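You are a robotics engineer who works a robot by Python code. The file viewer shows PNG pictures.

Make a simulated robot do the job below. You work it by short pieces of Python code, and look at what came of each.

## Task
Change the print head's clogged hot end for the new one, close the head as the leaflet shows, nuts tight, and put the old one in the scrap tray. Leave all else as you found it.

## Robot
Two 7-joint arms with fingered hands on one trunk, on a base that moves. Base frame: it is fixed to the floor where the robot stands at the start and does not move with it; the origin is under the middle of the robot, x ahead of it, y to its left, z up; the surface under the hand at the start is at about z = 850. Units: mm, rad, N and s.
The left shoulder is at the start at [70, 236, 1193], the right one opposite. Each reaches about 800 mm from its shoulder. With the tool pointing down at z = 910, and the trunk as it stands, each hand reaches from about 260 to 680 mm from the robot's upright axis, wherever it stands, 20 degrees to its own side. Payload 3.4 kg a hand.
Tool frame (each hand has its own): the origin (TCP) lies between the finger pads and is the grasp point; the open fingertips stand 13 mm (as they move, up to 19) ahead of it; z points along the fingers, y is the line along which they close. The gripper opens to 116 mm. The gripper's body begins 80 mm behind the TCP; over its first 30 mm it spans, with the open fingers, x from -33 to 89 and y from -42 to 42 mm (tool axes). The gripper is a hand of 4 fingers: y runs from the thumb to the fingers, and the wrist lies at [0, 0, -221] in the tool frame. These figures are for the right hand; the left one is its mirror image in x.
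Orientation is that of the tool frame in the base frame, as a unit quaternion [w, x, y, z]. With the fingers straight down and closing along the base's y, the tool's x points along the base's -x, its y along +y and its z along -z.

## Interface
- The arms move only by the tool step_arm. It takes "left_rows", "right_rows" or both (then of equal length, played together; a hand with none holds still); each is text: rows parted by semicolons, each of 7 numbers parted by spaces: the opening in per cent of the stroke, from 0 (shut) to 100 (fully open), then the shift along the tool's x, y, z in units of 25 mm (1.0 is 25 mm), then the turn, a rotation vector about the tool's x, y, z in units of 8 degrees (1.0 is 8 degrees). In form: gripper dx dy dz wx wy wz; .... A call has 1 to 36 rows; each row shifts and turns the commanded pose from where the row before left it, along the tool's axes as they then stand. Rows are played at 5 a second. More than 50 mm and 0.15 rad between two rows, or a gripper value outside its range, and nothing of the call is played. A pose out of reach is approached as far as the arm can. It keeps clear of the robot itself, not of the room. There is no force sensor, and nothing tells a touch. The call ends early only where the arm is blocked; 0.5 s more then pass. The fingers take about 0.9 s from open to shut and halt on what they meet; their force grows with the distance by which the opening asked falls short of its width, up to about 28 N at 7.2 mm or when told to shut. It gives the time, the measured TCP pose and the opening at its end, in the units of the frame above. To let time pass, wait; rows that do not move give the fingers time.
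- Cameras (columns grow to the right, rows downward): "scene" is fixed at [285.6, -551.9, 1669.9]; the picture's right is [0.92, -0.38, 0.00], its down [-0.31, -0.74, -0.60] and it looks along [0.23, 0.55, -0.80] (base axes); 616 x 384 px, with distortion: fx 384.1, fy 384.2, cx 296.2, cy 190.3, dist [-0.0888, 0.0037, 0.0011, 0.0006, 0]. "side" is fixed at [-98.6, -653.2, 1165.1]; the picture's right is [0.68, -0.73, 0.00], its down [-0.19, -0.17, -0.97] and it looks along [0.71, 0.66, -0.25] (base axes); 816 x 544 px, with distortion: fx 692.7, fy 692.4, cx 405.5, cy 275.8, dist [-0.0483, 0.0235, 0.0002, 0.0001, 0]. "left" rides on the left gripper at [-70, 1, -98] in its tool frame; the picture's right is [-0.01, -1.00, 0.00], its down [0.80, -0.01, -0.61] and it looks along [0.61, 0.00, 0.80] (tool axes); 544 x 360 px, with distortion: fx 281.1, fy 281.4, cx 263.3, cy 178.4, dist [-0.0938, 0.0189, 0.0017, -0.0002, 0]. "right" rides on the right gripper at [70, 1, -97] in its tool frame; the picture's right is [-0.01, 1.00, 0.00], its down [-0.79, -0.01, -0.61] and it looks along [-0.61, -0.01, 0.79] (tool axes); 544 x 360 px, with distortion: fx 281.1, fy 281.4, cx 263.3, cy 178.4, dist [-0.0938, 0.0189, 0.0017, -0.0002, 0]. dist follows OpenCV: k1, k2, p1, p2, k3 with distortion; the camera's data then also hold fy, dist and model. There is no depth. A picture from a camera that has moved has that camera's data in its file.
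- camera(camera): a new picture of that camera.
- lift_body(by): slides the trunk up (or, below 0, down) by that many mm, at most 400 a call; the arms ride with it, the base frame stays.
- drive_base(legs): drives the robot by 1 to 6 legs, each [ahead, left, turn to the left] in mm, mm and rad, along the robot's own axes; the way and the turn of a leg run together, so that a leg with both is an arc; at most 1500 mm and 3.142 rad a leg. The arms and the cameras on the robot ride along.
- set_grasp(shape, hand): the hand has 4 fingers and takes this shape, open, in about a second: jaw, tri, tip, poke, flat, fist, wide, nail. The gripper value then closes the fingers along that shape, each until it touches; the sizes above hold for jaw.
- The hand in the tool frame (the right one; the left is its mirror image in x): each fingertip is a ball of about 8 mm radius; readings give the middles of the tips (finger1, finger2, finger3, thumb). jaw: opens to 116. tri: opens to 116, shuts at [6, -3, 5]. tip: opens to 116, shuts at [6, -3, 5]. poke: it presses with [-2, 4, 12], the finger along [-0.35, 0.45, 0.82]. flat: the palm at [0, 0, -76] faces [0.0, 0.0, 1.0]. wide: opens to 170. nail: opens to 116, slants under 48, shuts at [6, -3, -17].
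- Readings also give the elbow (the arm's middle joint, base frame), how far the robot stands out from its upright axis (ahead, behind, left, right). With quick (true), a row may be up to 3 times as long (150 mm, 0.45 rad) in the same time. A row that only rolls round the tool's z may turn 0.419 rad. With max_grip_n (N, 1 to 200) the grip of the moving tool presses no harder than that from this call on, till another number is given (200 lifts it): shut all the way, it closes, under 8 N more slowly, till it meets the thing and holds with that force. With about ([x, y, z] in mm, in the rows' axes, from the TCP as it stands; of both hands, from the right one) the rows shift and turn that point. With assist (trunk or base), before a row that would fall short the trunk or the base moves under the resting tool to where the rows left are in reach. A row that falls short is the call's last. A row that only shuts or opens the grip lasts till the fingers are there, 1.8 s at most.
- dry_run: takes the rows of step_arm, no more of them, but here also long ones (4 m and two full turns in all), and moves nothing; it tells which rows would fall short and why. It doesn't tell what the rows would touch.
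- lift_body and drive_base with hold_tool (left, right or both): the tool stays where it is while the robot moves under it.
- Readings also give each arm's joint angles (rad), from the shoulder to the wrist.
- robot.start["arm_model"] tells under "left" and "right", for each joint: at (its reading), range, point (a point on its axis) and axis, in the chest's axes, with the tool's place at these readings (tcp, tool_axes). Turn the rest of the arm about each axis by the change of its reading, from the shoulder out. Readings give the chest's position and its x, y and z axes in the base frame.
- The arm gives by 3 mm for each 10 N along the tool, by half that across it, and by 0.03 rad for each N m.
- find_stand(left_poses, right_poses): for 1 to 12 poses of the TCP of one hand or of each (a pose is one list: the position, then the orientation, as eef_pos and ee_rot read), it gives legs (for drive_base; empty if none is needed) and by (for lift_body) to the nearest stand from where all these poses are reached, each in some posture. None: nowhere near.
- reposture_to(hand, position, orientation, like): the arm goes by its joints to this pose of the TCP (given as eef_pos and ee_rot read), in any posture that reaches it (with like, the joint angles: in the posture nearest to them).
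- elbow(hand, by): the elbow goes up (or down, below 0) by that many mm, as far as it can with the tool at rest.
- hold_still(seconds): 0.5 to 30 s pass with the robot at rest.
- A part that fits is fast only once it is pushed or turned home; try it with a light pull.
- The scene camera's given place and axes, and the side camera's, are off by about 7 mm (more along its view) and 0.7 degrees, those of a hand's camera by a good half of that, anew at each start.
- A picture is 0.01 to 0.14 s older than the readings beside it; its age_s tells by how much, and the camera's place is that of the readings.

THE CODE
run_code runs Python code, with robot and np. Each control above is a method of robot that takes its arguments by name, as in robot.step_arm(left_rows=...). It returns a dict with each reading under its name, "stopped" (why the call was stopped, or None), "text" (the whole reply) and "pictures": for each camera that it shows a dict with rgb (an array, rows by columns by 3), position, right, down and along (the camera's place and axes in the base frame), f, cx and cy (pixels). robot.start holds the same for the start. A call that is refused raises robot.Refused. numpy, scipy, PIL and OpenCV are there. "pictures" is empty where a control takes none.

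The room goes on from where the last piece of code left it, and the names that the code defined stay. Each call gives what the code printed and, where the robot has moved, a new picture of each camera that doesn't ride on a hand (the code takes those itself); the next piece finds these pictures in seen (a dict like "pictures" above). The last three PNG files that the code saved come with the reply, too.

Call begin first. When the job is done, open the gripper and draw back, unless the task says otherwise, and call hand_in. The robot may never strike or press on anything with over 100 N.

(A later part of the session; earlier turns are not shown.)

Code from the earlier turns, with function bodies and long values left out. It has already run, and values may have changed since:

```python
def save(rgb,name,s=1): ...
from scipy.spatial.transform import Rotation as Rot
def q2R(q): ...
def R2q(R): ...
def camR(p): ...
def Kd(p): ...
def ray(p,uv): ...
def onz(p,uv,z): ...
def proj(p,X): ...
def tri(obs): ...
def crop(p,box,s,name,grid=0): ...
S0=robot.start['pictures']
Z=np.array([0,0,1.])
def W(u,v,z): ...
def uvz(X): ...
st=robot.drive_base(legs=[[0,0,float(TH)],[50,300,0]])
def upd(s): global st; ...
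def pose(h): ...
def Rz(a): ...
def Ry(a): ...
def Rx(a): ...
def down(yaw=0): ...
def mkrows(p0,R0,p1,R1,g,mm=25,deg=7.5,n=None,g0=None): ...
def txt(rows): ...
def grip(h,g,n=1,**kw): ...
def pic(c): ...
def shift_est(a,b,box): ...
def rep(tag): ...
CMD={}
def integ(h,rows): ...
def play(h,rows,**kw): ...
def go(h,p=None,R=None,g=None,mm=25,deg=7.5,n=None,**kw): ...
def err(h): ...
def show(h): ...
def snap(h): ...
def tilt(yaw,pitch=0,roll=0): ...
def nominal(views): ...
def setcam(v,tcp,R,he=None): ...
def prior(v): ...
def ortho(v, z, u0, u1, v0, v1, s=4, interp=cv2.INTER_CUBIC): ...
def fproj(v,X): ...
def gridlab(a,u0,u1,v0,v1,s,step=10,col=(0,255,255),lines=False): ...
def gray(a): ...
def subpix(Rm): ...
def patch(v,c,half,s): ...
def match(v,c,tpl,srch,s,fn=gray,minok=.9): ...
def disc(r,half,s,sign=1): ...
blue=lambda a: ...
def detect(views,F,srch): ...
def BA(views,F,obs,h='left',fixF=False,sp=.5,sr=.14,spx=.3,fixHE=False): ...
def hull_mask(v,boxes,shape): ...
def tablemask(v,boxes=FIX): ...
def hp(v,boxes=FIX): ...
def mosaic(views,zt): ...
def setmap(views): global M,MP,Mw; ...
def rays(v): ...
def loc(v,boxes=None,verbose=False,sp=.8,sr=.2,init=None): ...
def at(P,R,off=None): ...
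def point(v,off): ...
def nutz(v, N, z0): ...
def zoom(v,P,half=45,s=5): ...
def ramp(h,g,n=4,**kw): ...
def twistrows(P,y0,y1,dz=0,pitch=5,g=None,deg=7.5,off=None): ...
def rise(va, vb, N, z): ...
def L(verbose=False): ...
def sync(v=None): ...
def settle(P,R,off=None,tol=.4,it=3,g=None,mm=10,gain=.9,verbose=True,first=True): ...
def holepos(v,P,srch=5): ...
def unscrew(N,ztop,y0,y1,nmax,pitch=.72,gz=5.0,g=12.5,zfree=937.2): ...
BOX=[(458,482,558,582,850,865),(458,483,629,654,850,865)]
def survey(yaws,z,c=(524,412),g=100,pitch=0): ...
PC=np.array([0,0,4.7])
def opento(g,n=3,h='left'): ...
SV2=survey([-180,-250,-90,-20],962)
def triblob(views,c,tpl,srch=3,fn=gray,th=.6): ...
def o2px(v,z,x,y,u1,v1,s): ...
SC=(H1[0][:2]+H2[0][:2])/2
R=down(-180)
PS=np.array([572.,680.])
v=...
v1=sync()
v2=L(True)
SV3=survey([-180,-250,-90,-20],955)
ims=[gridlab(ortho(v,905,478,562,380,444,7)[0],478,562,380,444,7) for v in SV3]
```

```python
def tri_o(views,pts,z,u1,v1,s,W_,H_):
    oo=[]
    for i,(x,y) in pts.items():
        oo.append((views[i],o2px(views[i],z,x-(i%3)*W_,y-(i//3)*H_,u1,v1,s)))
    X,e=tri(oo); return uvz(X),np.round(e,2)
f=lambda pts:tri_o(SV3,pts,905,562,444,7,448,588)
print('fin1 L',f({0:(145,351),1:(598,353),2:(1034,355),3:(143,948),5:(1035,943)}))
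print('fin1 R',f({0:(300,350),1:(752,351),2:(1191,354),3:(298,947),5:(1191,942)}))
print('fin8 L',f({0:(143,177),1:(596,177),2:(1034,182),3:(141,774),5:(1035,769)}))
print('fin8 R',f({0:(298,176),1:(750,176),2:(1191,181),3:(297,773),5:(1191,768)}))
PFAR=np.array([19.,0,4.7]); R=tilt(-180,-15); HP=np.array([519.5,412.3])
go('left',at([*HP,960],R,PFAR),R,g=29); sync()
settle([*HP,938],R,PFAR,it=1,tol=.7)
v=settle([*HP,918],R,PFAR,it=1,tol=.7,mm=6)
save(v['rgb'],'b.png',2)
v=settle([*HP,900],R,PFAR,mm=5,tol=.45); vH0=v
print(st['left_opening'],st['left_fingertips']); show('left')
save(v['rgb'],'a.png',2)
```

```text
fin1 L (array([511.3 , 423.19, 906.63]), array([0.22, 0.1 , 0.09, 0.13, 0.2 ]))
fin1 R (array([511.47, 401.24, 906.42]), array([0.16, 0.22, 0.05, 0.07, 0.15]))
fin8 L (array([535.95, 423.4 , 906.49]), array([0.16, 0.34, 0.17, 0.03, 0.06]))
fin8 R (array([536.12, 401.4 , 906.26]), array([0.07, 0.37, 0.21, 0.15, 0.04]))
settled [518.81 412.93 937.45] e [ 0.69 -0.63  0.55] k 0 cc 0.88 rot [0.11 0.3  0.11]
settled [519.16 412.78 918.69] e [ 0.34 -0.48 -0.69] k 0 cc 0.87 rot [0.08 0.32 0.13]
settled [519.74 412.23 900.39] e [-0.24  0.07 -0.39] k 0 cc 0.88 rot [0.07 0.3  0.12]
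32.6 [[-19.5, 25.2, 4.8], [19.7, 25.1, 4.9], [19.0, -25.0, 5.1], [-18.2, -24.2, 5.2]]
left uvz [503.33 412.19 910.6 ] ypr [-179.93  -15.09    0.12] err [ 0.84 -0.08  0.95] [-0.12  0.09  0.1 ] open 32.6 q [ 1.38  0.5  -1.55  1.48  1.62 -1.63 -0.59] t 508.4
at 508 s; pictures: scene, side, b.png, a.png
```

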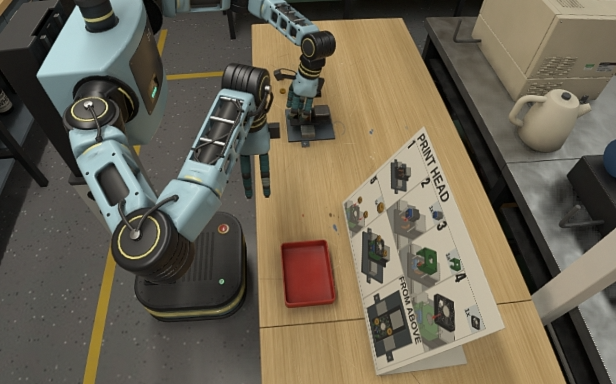

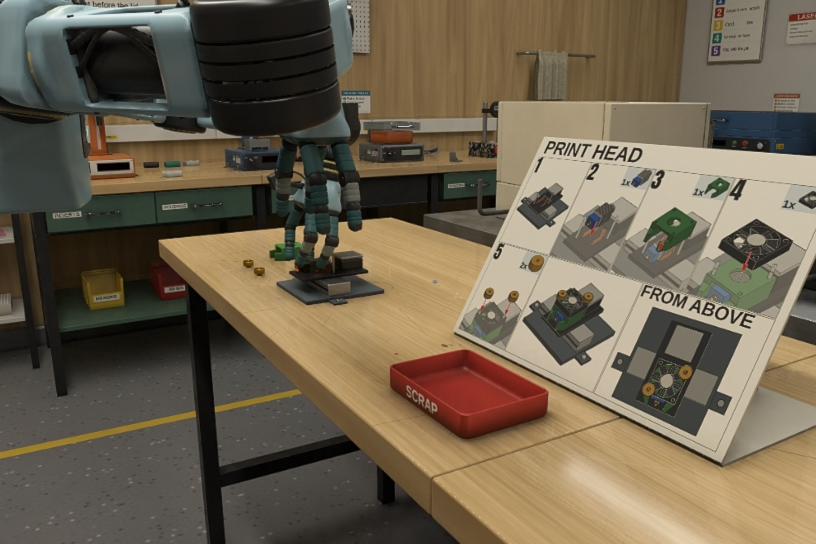

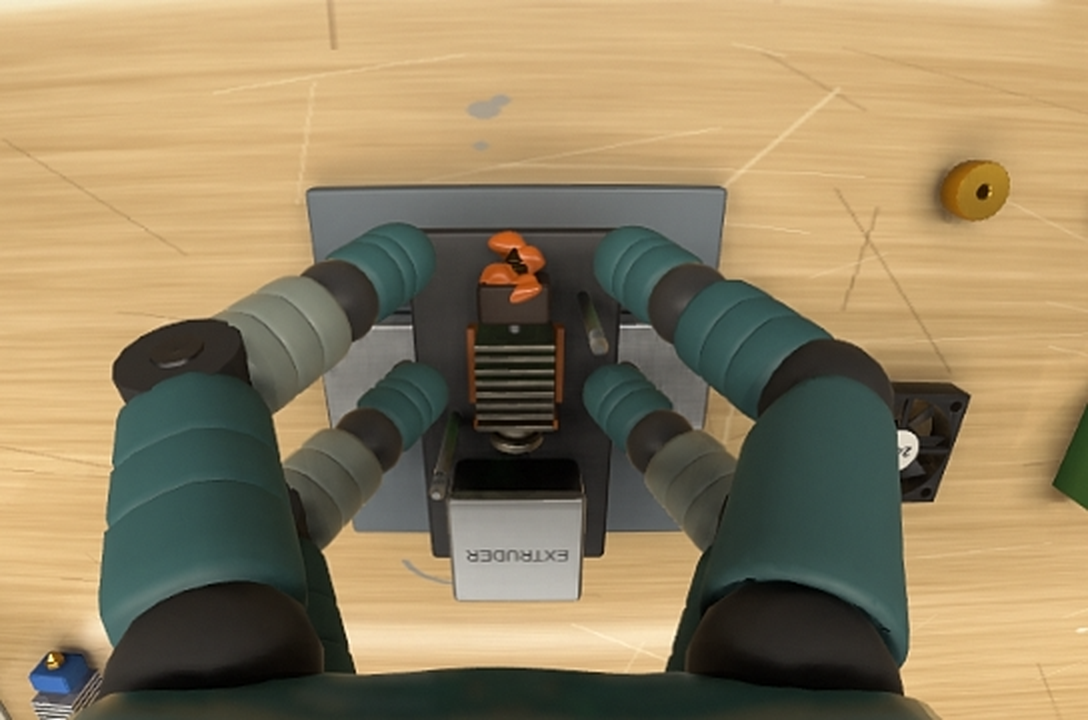

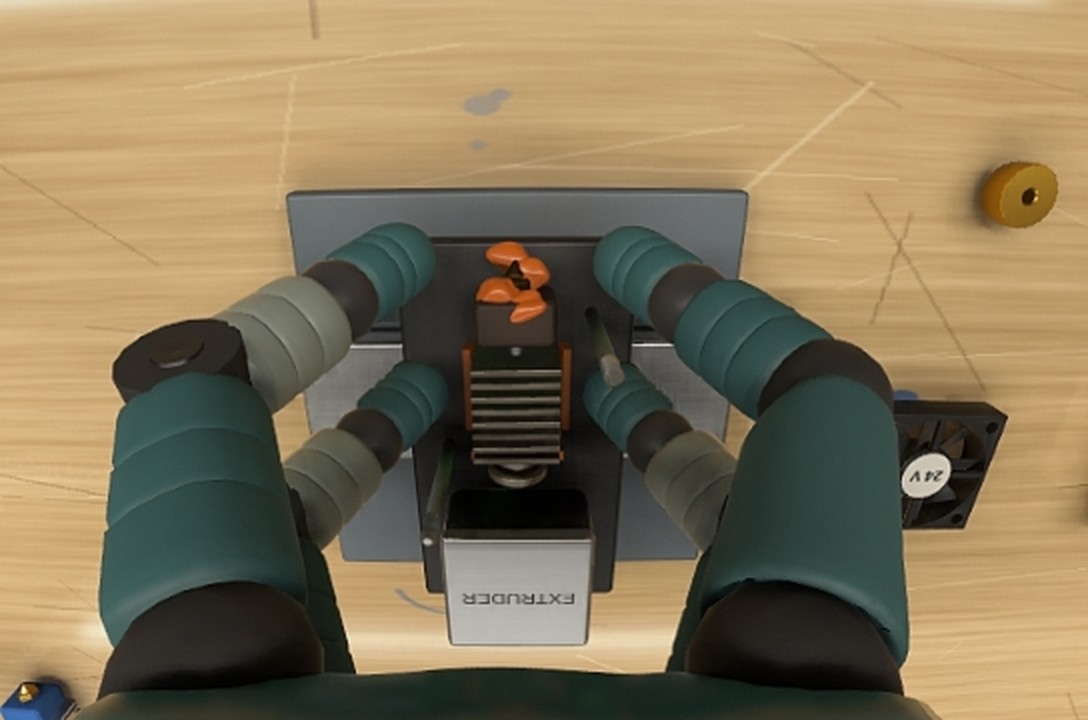

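```python
ramp('left',22,2); ramp('left',13,4); grip('left',13,2); print(st['left_opening'],st['left_fingertips'])
vH1=L(True); vs=[vH1]
for dz in (4,6,8,14,25):
    e=np.array([*HP,0])-point(vs[-1],PFAR); e[2]=0
    go('left',CMD['left'][0]+Z*dz+.5*W(*e),mm=2.5 if dz<10 else 6); v=L(); vs.append(v); lag=uvz(v['ptcp']-v['cmd'][0]); print(point(v,PFAR),lag,st['left_opening'],st['left_fingertips'])
    if abs(lag[2])>2.5: print('lagging'); break
HLIFT=vs
save(np.vstack([np.hstack([x['rgb'][80:290,160:360] for x in vs[i:i+3]]) for i in (0,len(vs)-3)]),'a.png',2.4)
```

```text
15.4 [[-19.8, 15.0, 3.6], [19.4, 16.7, 5.1], [19.4, -16.9, 4.7], [-18.2, -15.0, 3.9]]
loc [502.69 412.07 909.81] -cmd [ 0.21 -0.19  0.15] [0.05 0.24 0.13] -read [-0.73 -0.14 -0.89] cc 0.86 n 20047 sd [0.02 0.04 0.03]
[519.21 412.23 904.57] [-0.22 -0.18  0.45] 15.3 [[-19.8, 15.0, 3.6], [19.4, 16.7, 5.1], [19.4, -16.9, 4.7], [-18.2, -15.0, 3.9]]
[519.55 411.87 910.3 ] [-0.03 -0.57  0.18] 15.6 [[-19.8, 15.0, 3.6], [19.4, 16.7, 5.1], [19.4, -16.9, 4.7], [-18.2, -15.0, 3.9]]
[519.7  412.3  918.07] [ 0.16 -0.35 -0.04] 15.1 [[-19.8, 15.0, 3.6], [19.4, 16.7, 5.1], [19.4, -16.9, 4.7], [-18.2, -15.0, 3.9]]
[520.23 412.49 931.6 ] [ 0.76 -0.15 -0.55] 15.6 [[-19.8, 15.0, 3.6], [18.8, 16.0, 4.0], [19.4, -16.9, 4.7], [-18.2, -15.0, 3.9]]
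[518.71 412.9  957.09] [-0.39  0.35 -0.05] 15.7 [[-19.8, 15.0, 3.6], [18.8, 16.0, 4.0], [19.4, -16.9, 4.7], [-18.2, -15.0, 3.9]]
at 519 s; pictures: scene, side, a.png
```

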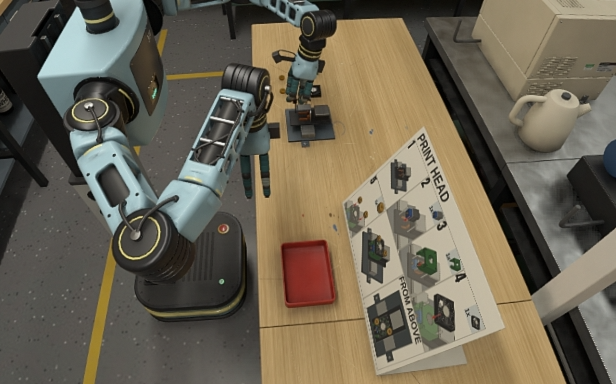

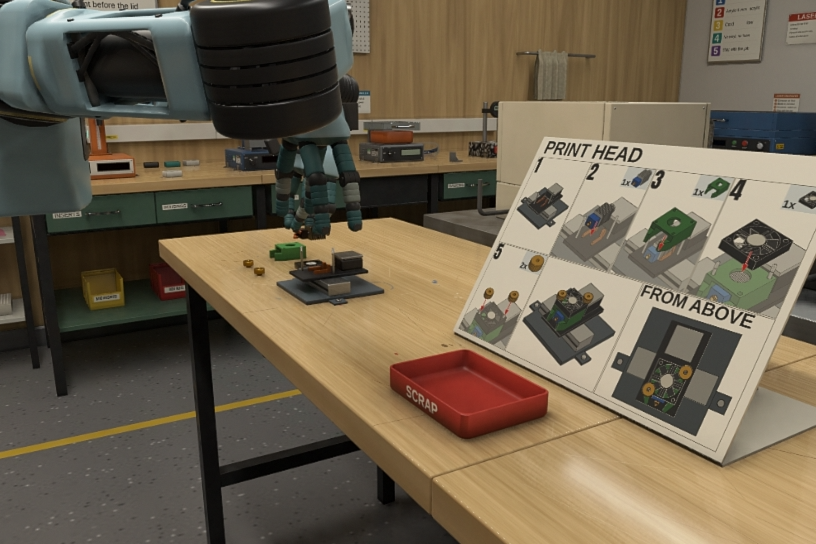

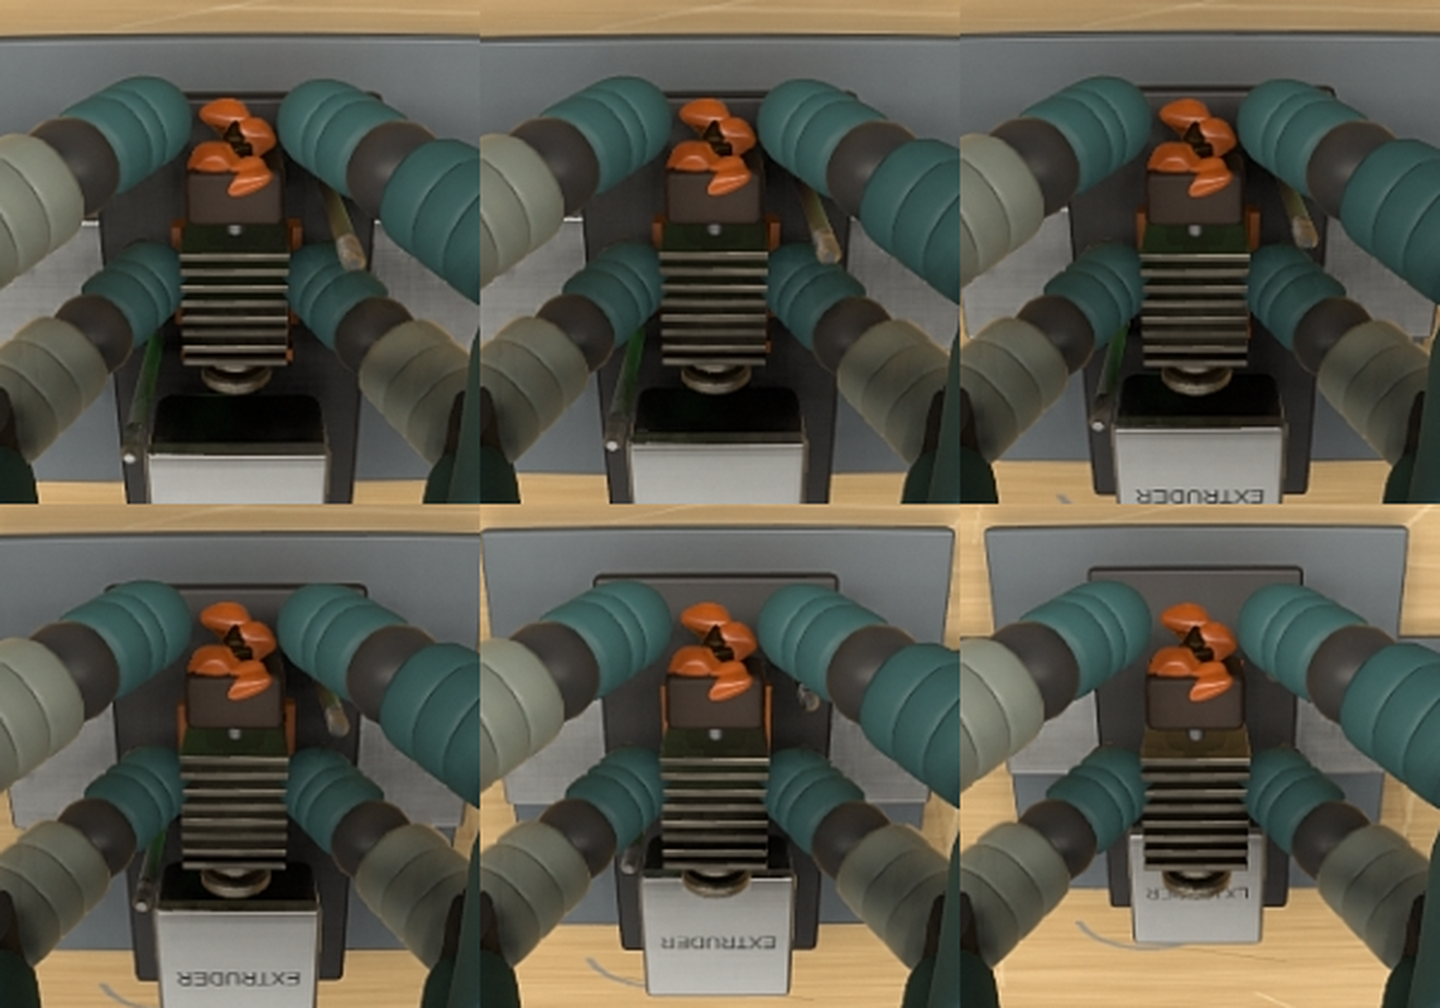

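```python
ramp('left',10.5,2); print(st['left_opening'],st['left_fingertips'])
sync(); go('left',at([500,412,985],R,PFAR),R,mm=12)
def drive(legs):
    Rb=Rz(np.degrees(st['robot x, y, heading'][2]))
    upd(robot.drive_base(legs=legs))
    Rr=Rz(np.degrees(st['robot x, y, heading'][2]))@Rb.T
    for h in CMD: CMD[h]=(pose(h)[0],Rr@CMD[h][1])
    print('base',uvz([*st['robot x, y, heading'][:2],0]),st['robot x, y, heading'][2]); show('left'); show('right')
drive([[0,-400,0]])
v=snap('left'); setcam(v,v['tcp'],v['R']); save(v['rgb'],'a.png',2)
```

```text
11.4 [[-19.5, 13.4, 4.3], [19.0, 16.8, 6.1], [18.7, -16.9, 5.4], [-17.9, -13.4, 4.9]]
base [ 55.21 -93.69   0.  ] -0.304
left uvz [485.55  14.49 993.8 ] ypr [-179.82  -15.1     0.1 ] err [0. 0. 0.] [-0.1   0.1   0.67] open 12.5 q [ 1.54  0.56 -1.48  1.62  1.78 -1.77 -0.48] t 536.2
right uvz [ 402.74 -300.91 1039.1 ] ypr [ 0.11 -0.08  0.24] err [0. 0. 0.] [0.1  0.13 0.69] open 116.2 q [ 1.45  1.14 -1.19  2.32  1.72 -1.8  -0.38] t 536.2
at 536 s; pictures: scene, side, a.png
```

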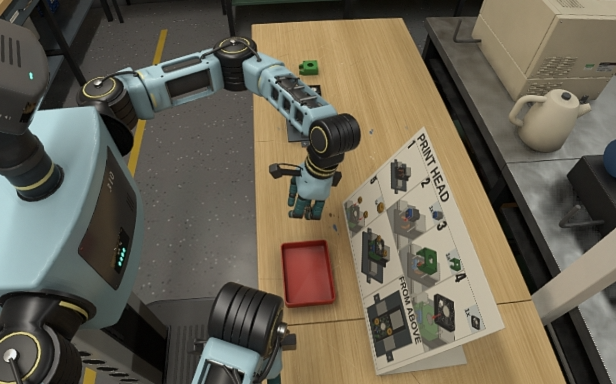

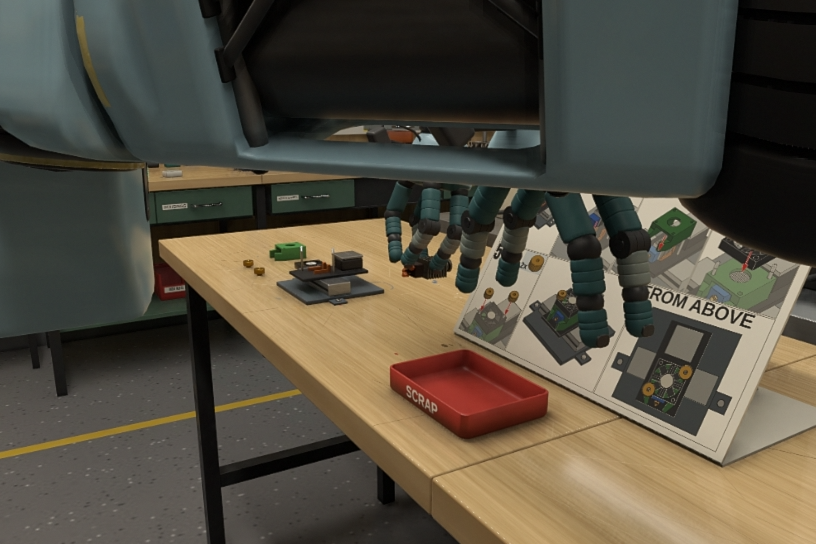

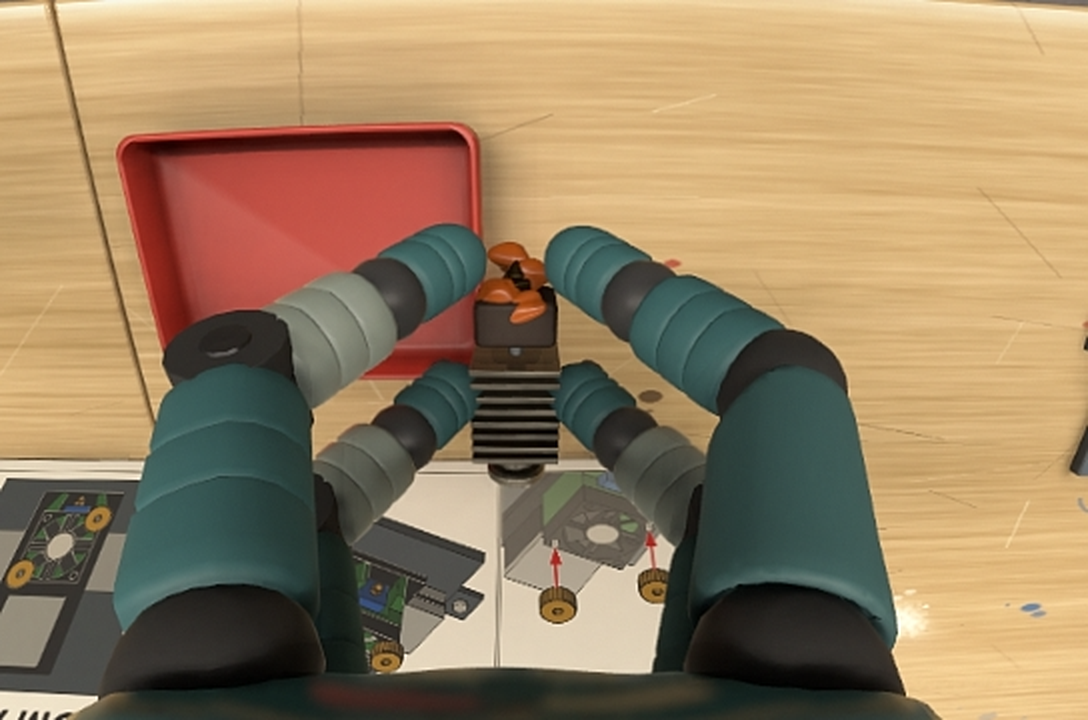

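```python
CMD['left']=(pose('left')[0],tilt(-180,-15)); CMD['right']=(pose('right')[0],down(0))
print(tri([(S0['side'],(391,367)),(v,(239,62))]))
for q in [(58,69),(239,61),(240,190)]: print(uvz(onz(v,q,880)))
for q in [(281,243),(328,240),(335,302),(285,307)]: print('scene',uvz(onz(S0['scene'],q,880)))
R=tilt(-180,-15)
go('left',at([500,-62,985],R,PFAR),R,mm=12)
go('left',at([500,-62,915],R,PFAR),R,mm=12); show('left')
v=snap('left'); setcam(v,*prior(v)); save(v['rgb'],'a.png',2)
```

```text
(array([ 421.65, -139.97,  867.58]), [6.893581868722448, 6.89358186872248])
[ 440.88 -150.13  880.  ]
[437.47  -1.73 880.  ]
[547.59  -2.94 880.  ]
scene [440.59  -1.63 880.  ]
scene [550.86  -2.99 880.  ]
scene [ 545.93 -153.47  880.  ]
scene [ 439.46 -155.28  880.  ]
left uvz [482.71 -62.57 923.2 ] ypr [-179.8   -15.     -0.03] err [-0.15 -0.57 -1.26] [0.03 0.   0.19] open 12.6 q [ 1.43  0.31 -1.55  1.46  1.68 -1.64 -0.42] t 539.8
at 540 s; pictures: scene, side, a.png
```

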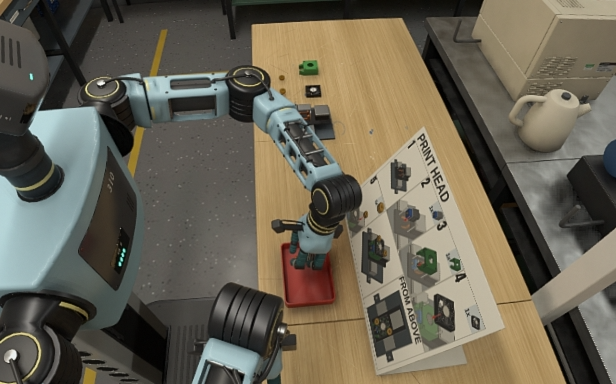

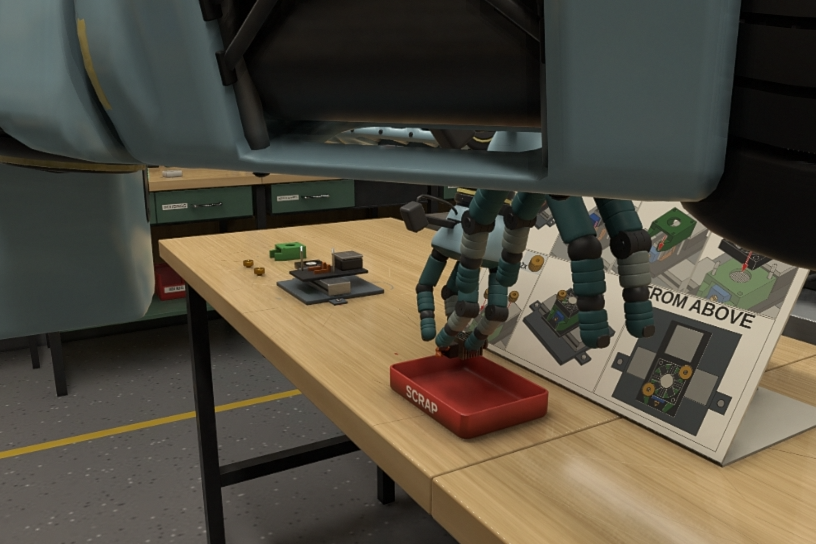

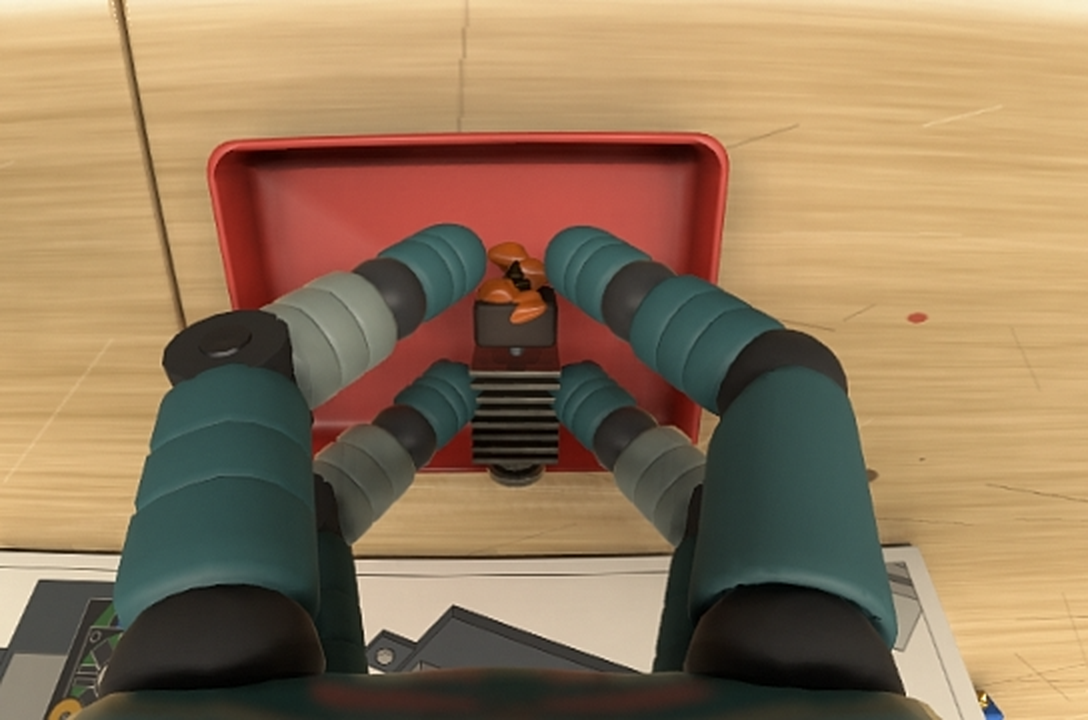

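```python
go('left',at([497,-76,900],R,PFAR),R,mm=10)
go('left',at([497,-76,872],R,PFAR),R,mm=6); show('left')
for z in (870,868.5,867):
    go('left',at([497,-76,z],R,PFAR),R); show('left')
    if err('left')[0][2]>1.5: break
opento(30,5); va=snap('left')
go('left',CMD['left'][0]+Z*80,mm=10); CMD['left']=(pose('left')[0],CMD['left'][1]); vb=snap('left')
save(np.vstack([va['rgb'],vb['rgb']]),'a.png',1.6)
```

```text
left uvz [480.   -77.17 881.  ] ypr [-179.8   -15.     -0.03] err [ 0.14 -1.17 -0.46] [0.03 0.   0.19] open 12.6 q [ 1.36  0.26 -1.59  1.4   1.62 -1.57 -0.43] t 542.6
left uvz [480.8  -76.71 879.8 ] ypr [-179.82  -15.1     0.1 ] err [ 0.94 -0.71  0.34] [-0.1   0.1   0.21] open 12.6 q [ 1.36  0.26 -1.59  1.4   1.62 -1.57 -0.43] t 543.0
left uvz [480.45 -76.93 879.5 ] ypr [-179.81  -14.87    0.07] err [ 0.58 -0.93  1.54] [-0.07 -0.13  0.2 ] open 12.6 q [ 1.36  0.26 -1.59  1.4   1.61 -1.57 -0.43] t 543.5
at 549 s; pictures: scene, side, a.png
```

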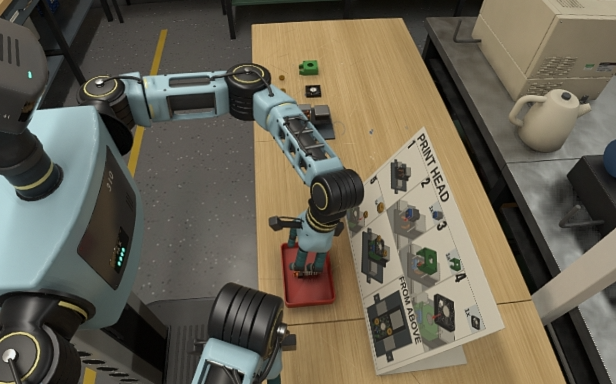

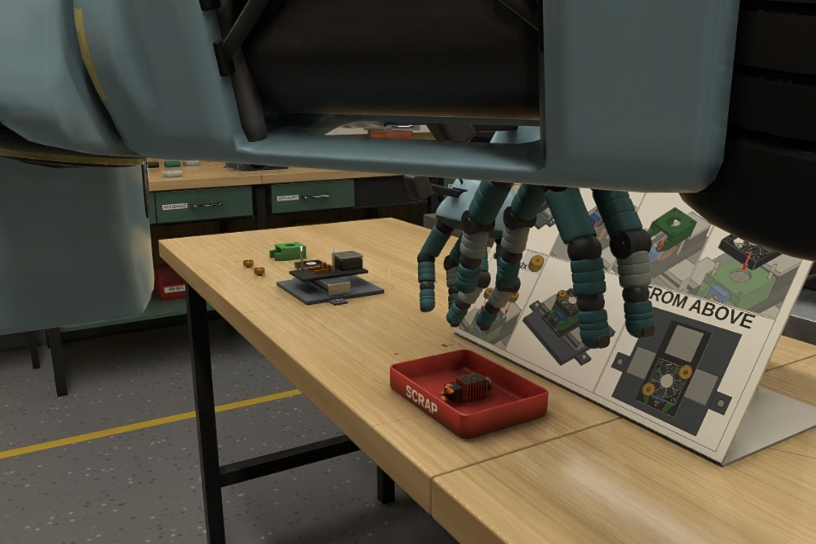

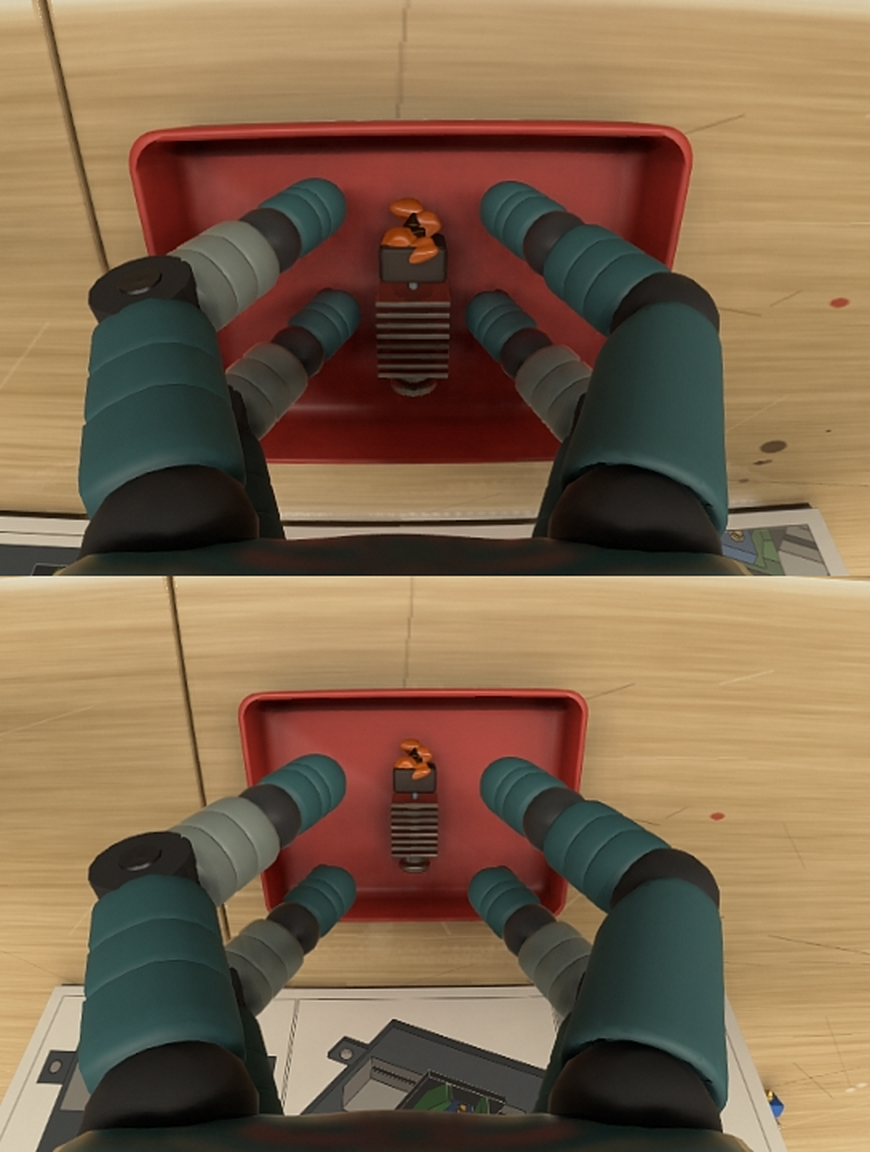

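```python
go('left',W(500,-30,1040),tilt(-180,0),g=100,mm=20)
go('left',W(620,-20,1075),tilt(-180,25),mm=15); show('left'); l1=snap('left')
go('left',W(620,-130,1075),tilt(-180,25),mm=15); show('left'); l2=snap('left')
go('left',W(560,-130,965),tilt(-180,25),mm=15); show('left'); l3=snap('left')
save(l1['rgb'][::-1,::-1],'a.png',2.5);save(l2['rgb'][::-1,::-1],'b.png',2.5);save(l3['rgb'][::-1,::-1],'c.png',2.5)
```

```text
left uvz [ 619.4   -19.21 1074.9 ] ypr [-179.61   24.89   -0.03] err [-0.59  0.78 -0.1 ] [0.02 0.11 0.4 ] open 115.5 q [ 1.7   0.47 -1.48  1.61  1.3  -1.53 -0.44] t 553.3
left uvz [ 619.86 -129.12 1075.8 ] ypr [-179.59   24.87   -0.02] err [-0.14  0.87  0.8 ] [0.02 0.13 0.42] open 115.5 q [ 1.73  0.1  -1.5   1.31  1.29 -1.54 -0.37] t 555.3
left uvz [ 559.97 -128.18  962.8 ] ypr [-179.71   25.01    0.05] err [-0.02  1.81 -2.2 ] [-0.04 -0.02  0.27] open 115.5 q [ 1.57  0.18 -1.65  1.63  1.13 -1.45 -0.08] t 557.6
at 558 s; pictures: scene, side, a.png, b.png, c.png
```

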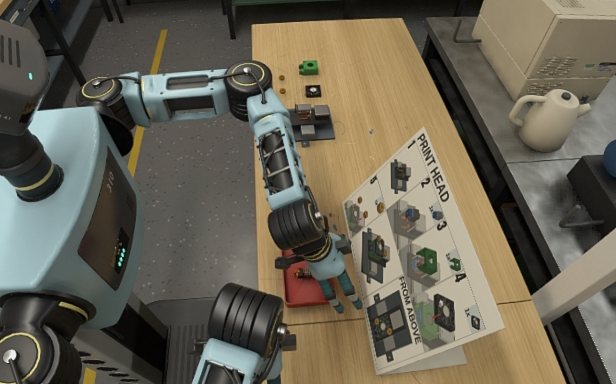

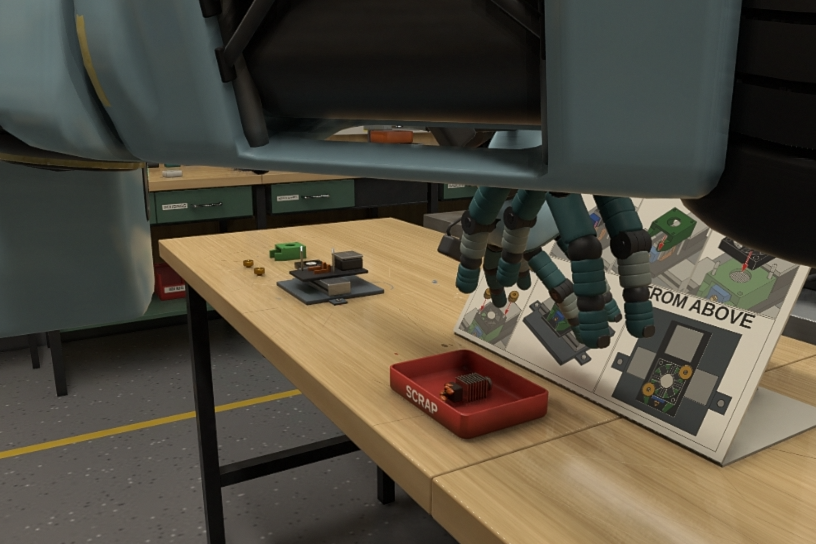

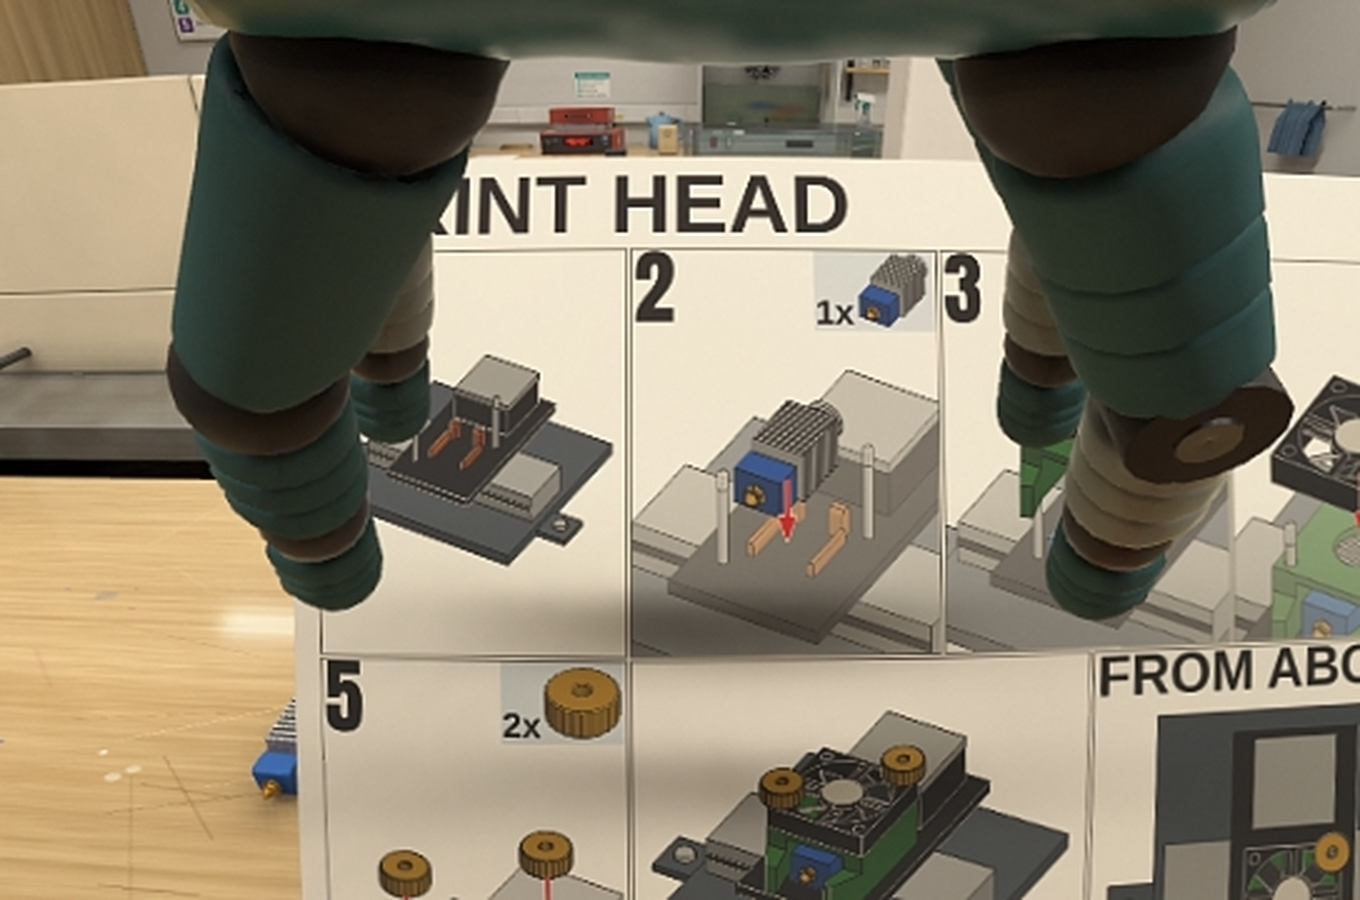

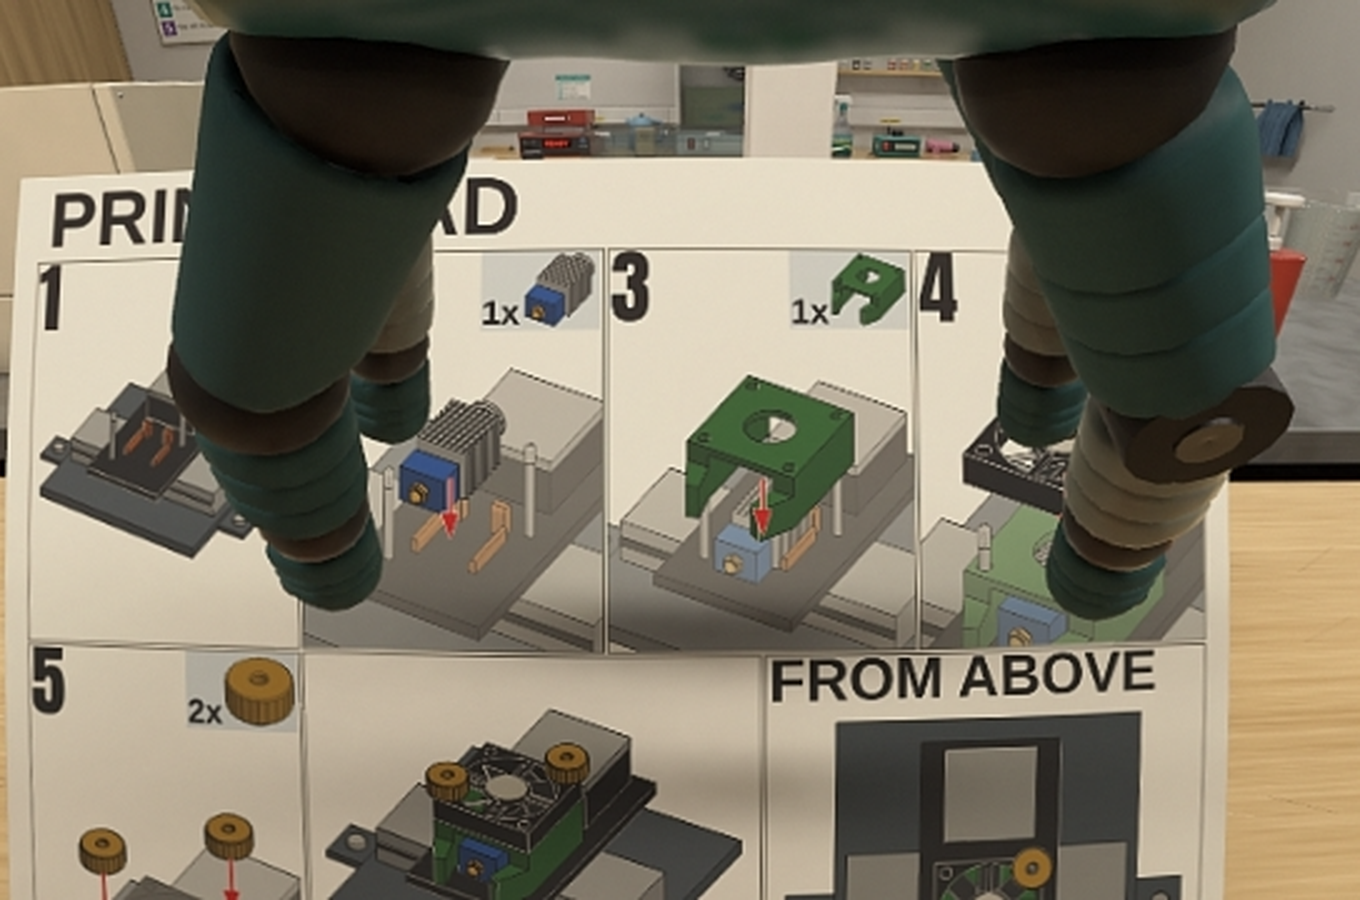

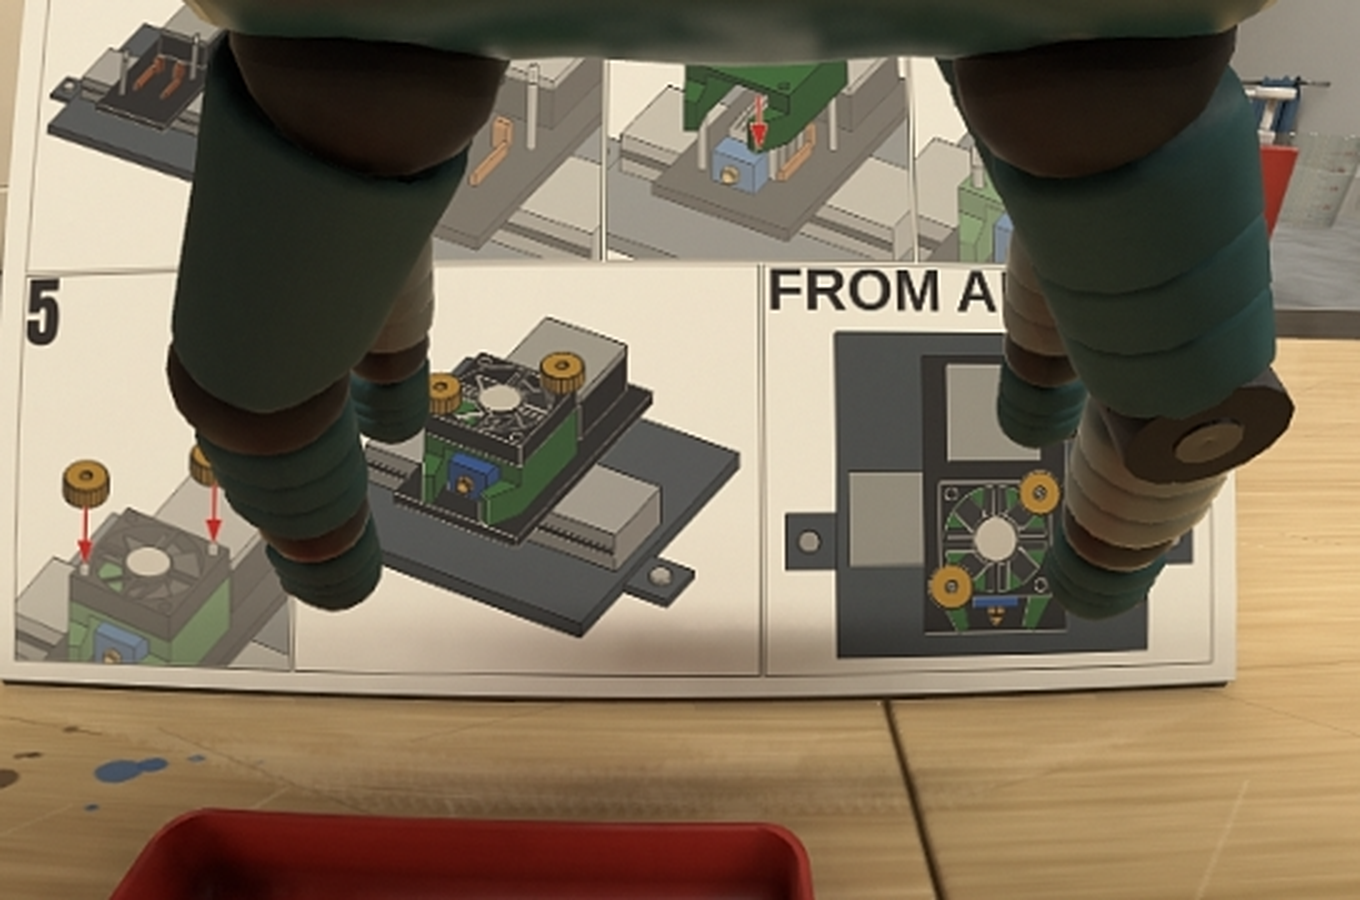

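```python
def drive(legs):
    upd(robot.drive_base(legs=legs))
    for h in CMD:
        p,Rm=pose(h); Rc=CMD[h][1]; a=Rot.from_matrix(Rm@Rc.T).as_rotvec()[2]
        CMD[h]=(p,Rz(np.degrees(a))@Rc)
    print('base',uvz([*st['robot x, y, heading'][:2],0]),st['robot x, y, heading'][2]); show('left'); show('right')
go('left',W(500,-60,1010),tilt(-180,5),mm=20)
go('left',W(490,80,1010),tilt(-180,0),mm=20)
drive([[0,230,0],[100,0,0]])
go('left',W(680,260,990),tilt(-180,0),mm=15); v=sync(); print(v['cc'],uvz(v['ptcp']-v['tcp'])); NV=[v]
go('left',W(700,250,975),tilt(-230,0),mm=15); v=sync(); print(v['cc'],uvz(v['ptcp']-v['tcp'])); NV.append(v)
save(NV[0]['rgb'],'a.png',2);save(NV[1]['rgb'],'b.png',2)
```

```text
base [147.95 134.85   0.  ] -0.294
left uvz [ 588.39  311.39 1007.7 ] ypr [-179.65   -0.08    0.24] err [0. 0. 0.] [-0.24  0.07  0.  ] open 115.5 q [ 1.54  0.85 -1.43  1.94  1.6  -1.69 -0.49] t 564.7
right uvz [ 503.17  -69.51 1037.4 ] ypr [0.35 0.03 0.23] err [0. 0. 0.] [0.23 0.04 0.  ] open 116.2 q [ 1.44  1.14 -1.19  2.32  1.71 -1.79 -0.38] t 564.7
0.8962463300265516 [-0.63 -2.23 -0.31]
0.7717786900884753 [ 1.19 -0.95 -0.86]
at 569 s; pictures: scene, side, a.png, b.png
```

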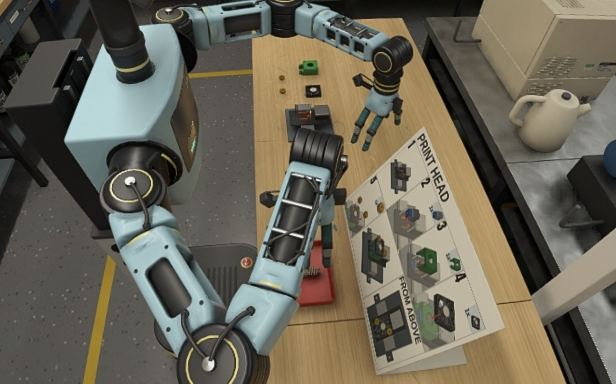

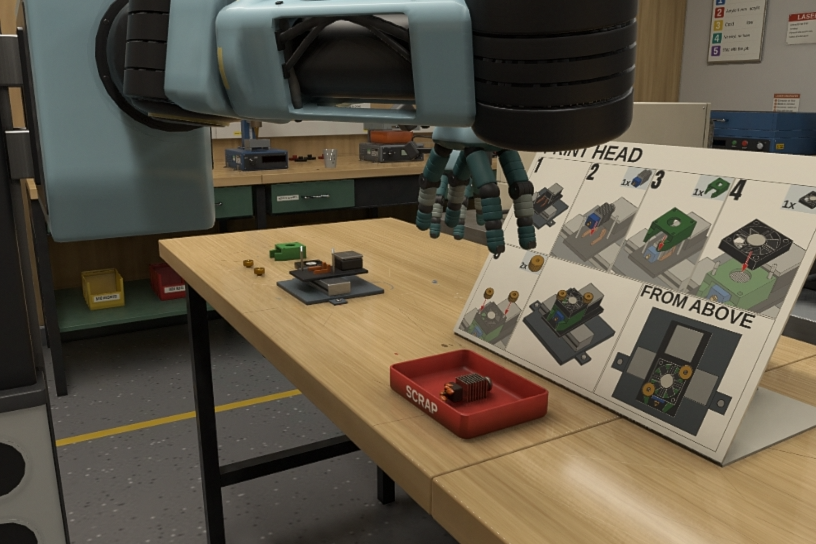

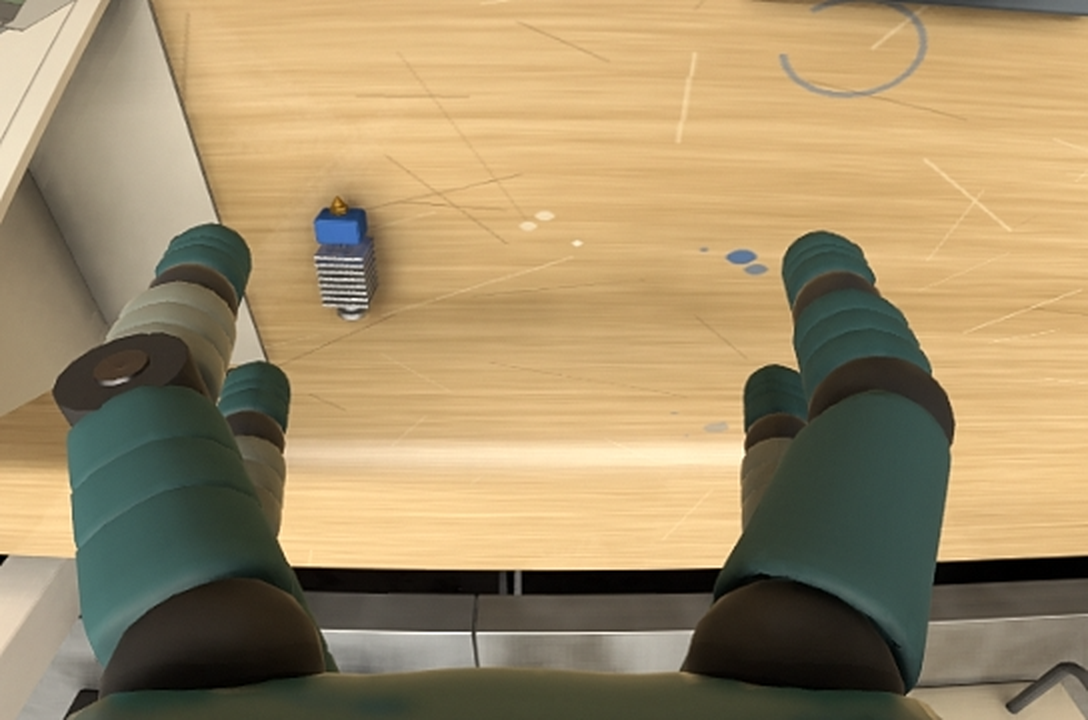

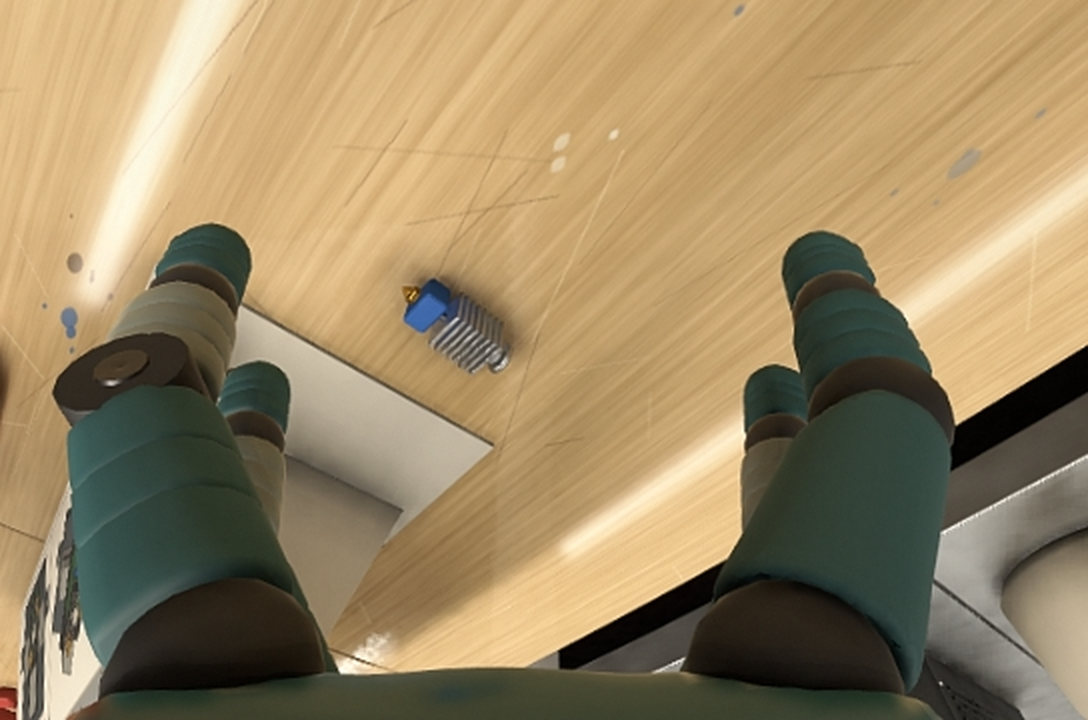

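```python
ims=[gridlab(ortho(v,872.2,680,760,135,215,8)[0],680,760,135,215,8) for v in NV]
save(np.hstack(ims),'a.png')
for q in [(75,0),(100,100),(133,180)]: print('stand edge',uvz(onz(NV[0],q,852)))
print('corner',uvz(onz(NV[1],(246,222),852)))
# leaflet board's left edge on the plane of the board
def onplane(v,q,p0,n):
    o,d=ray(v,q); o=uvz(o);d=uvz(d); return o+d*((np.array(p0)-o)@n)/(d@n)
n_=np.array([-260,0,150.])
for q in [(40,0),(0,97)]: print('board edge',onplane(NV[0],q,[612,0,850],n_))
setcam(l2,l2['tcp'],l2['R']); setcam(l1,l1['tcp'],l1['R'])
print('top-left corner',onplane(l2,(543-22/2.5,359-179/2.5),[612,0,850],n_),uvz([758.86,-120.07,1110.13]))
```

```text
stand edge [617.43 114.16 852.  ]
stand edge [699.45 109.15 852.  ]
stand edge [792.93 116.17 852.  ]
corner [793.56 116.68 852.  ]
board edge [615.85  89.   856.67]
board edge [662.16  96.7  936.95]
top-left corner [ 765.54  131.64 1116.14] [ 759.64  115.01 1110.13]
at 569 s; pictures: a.png
```

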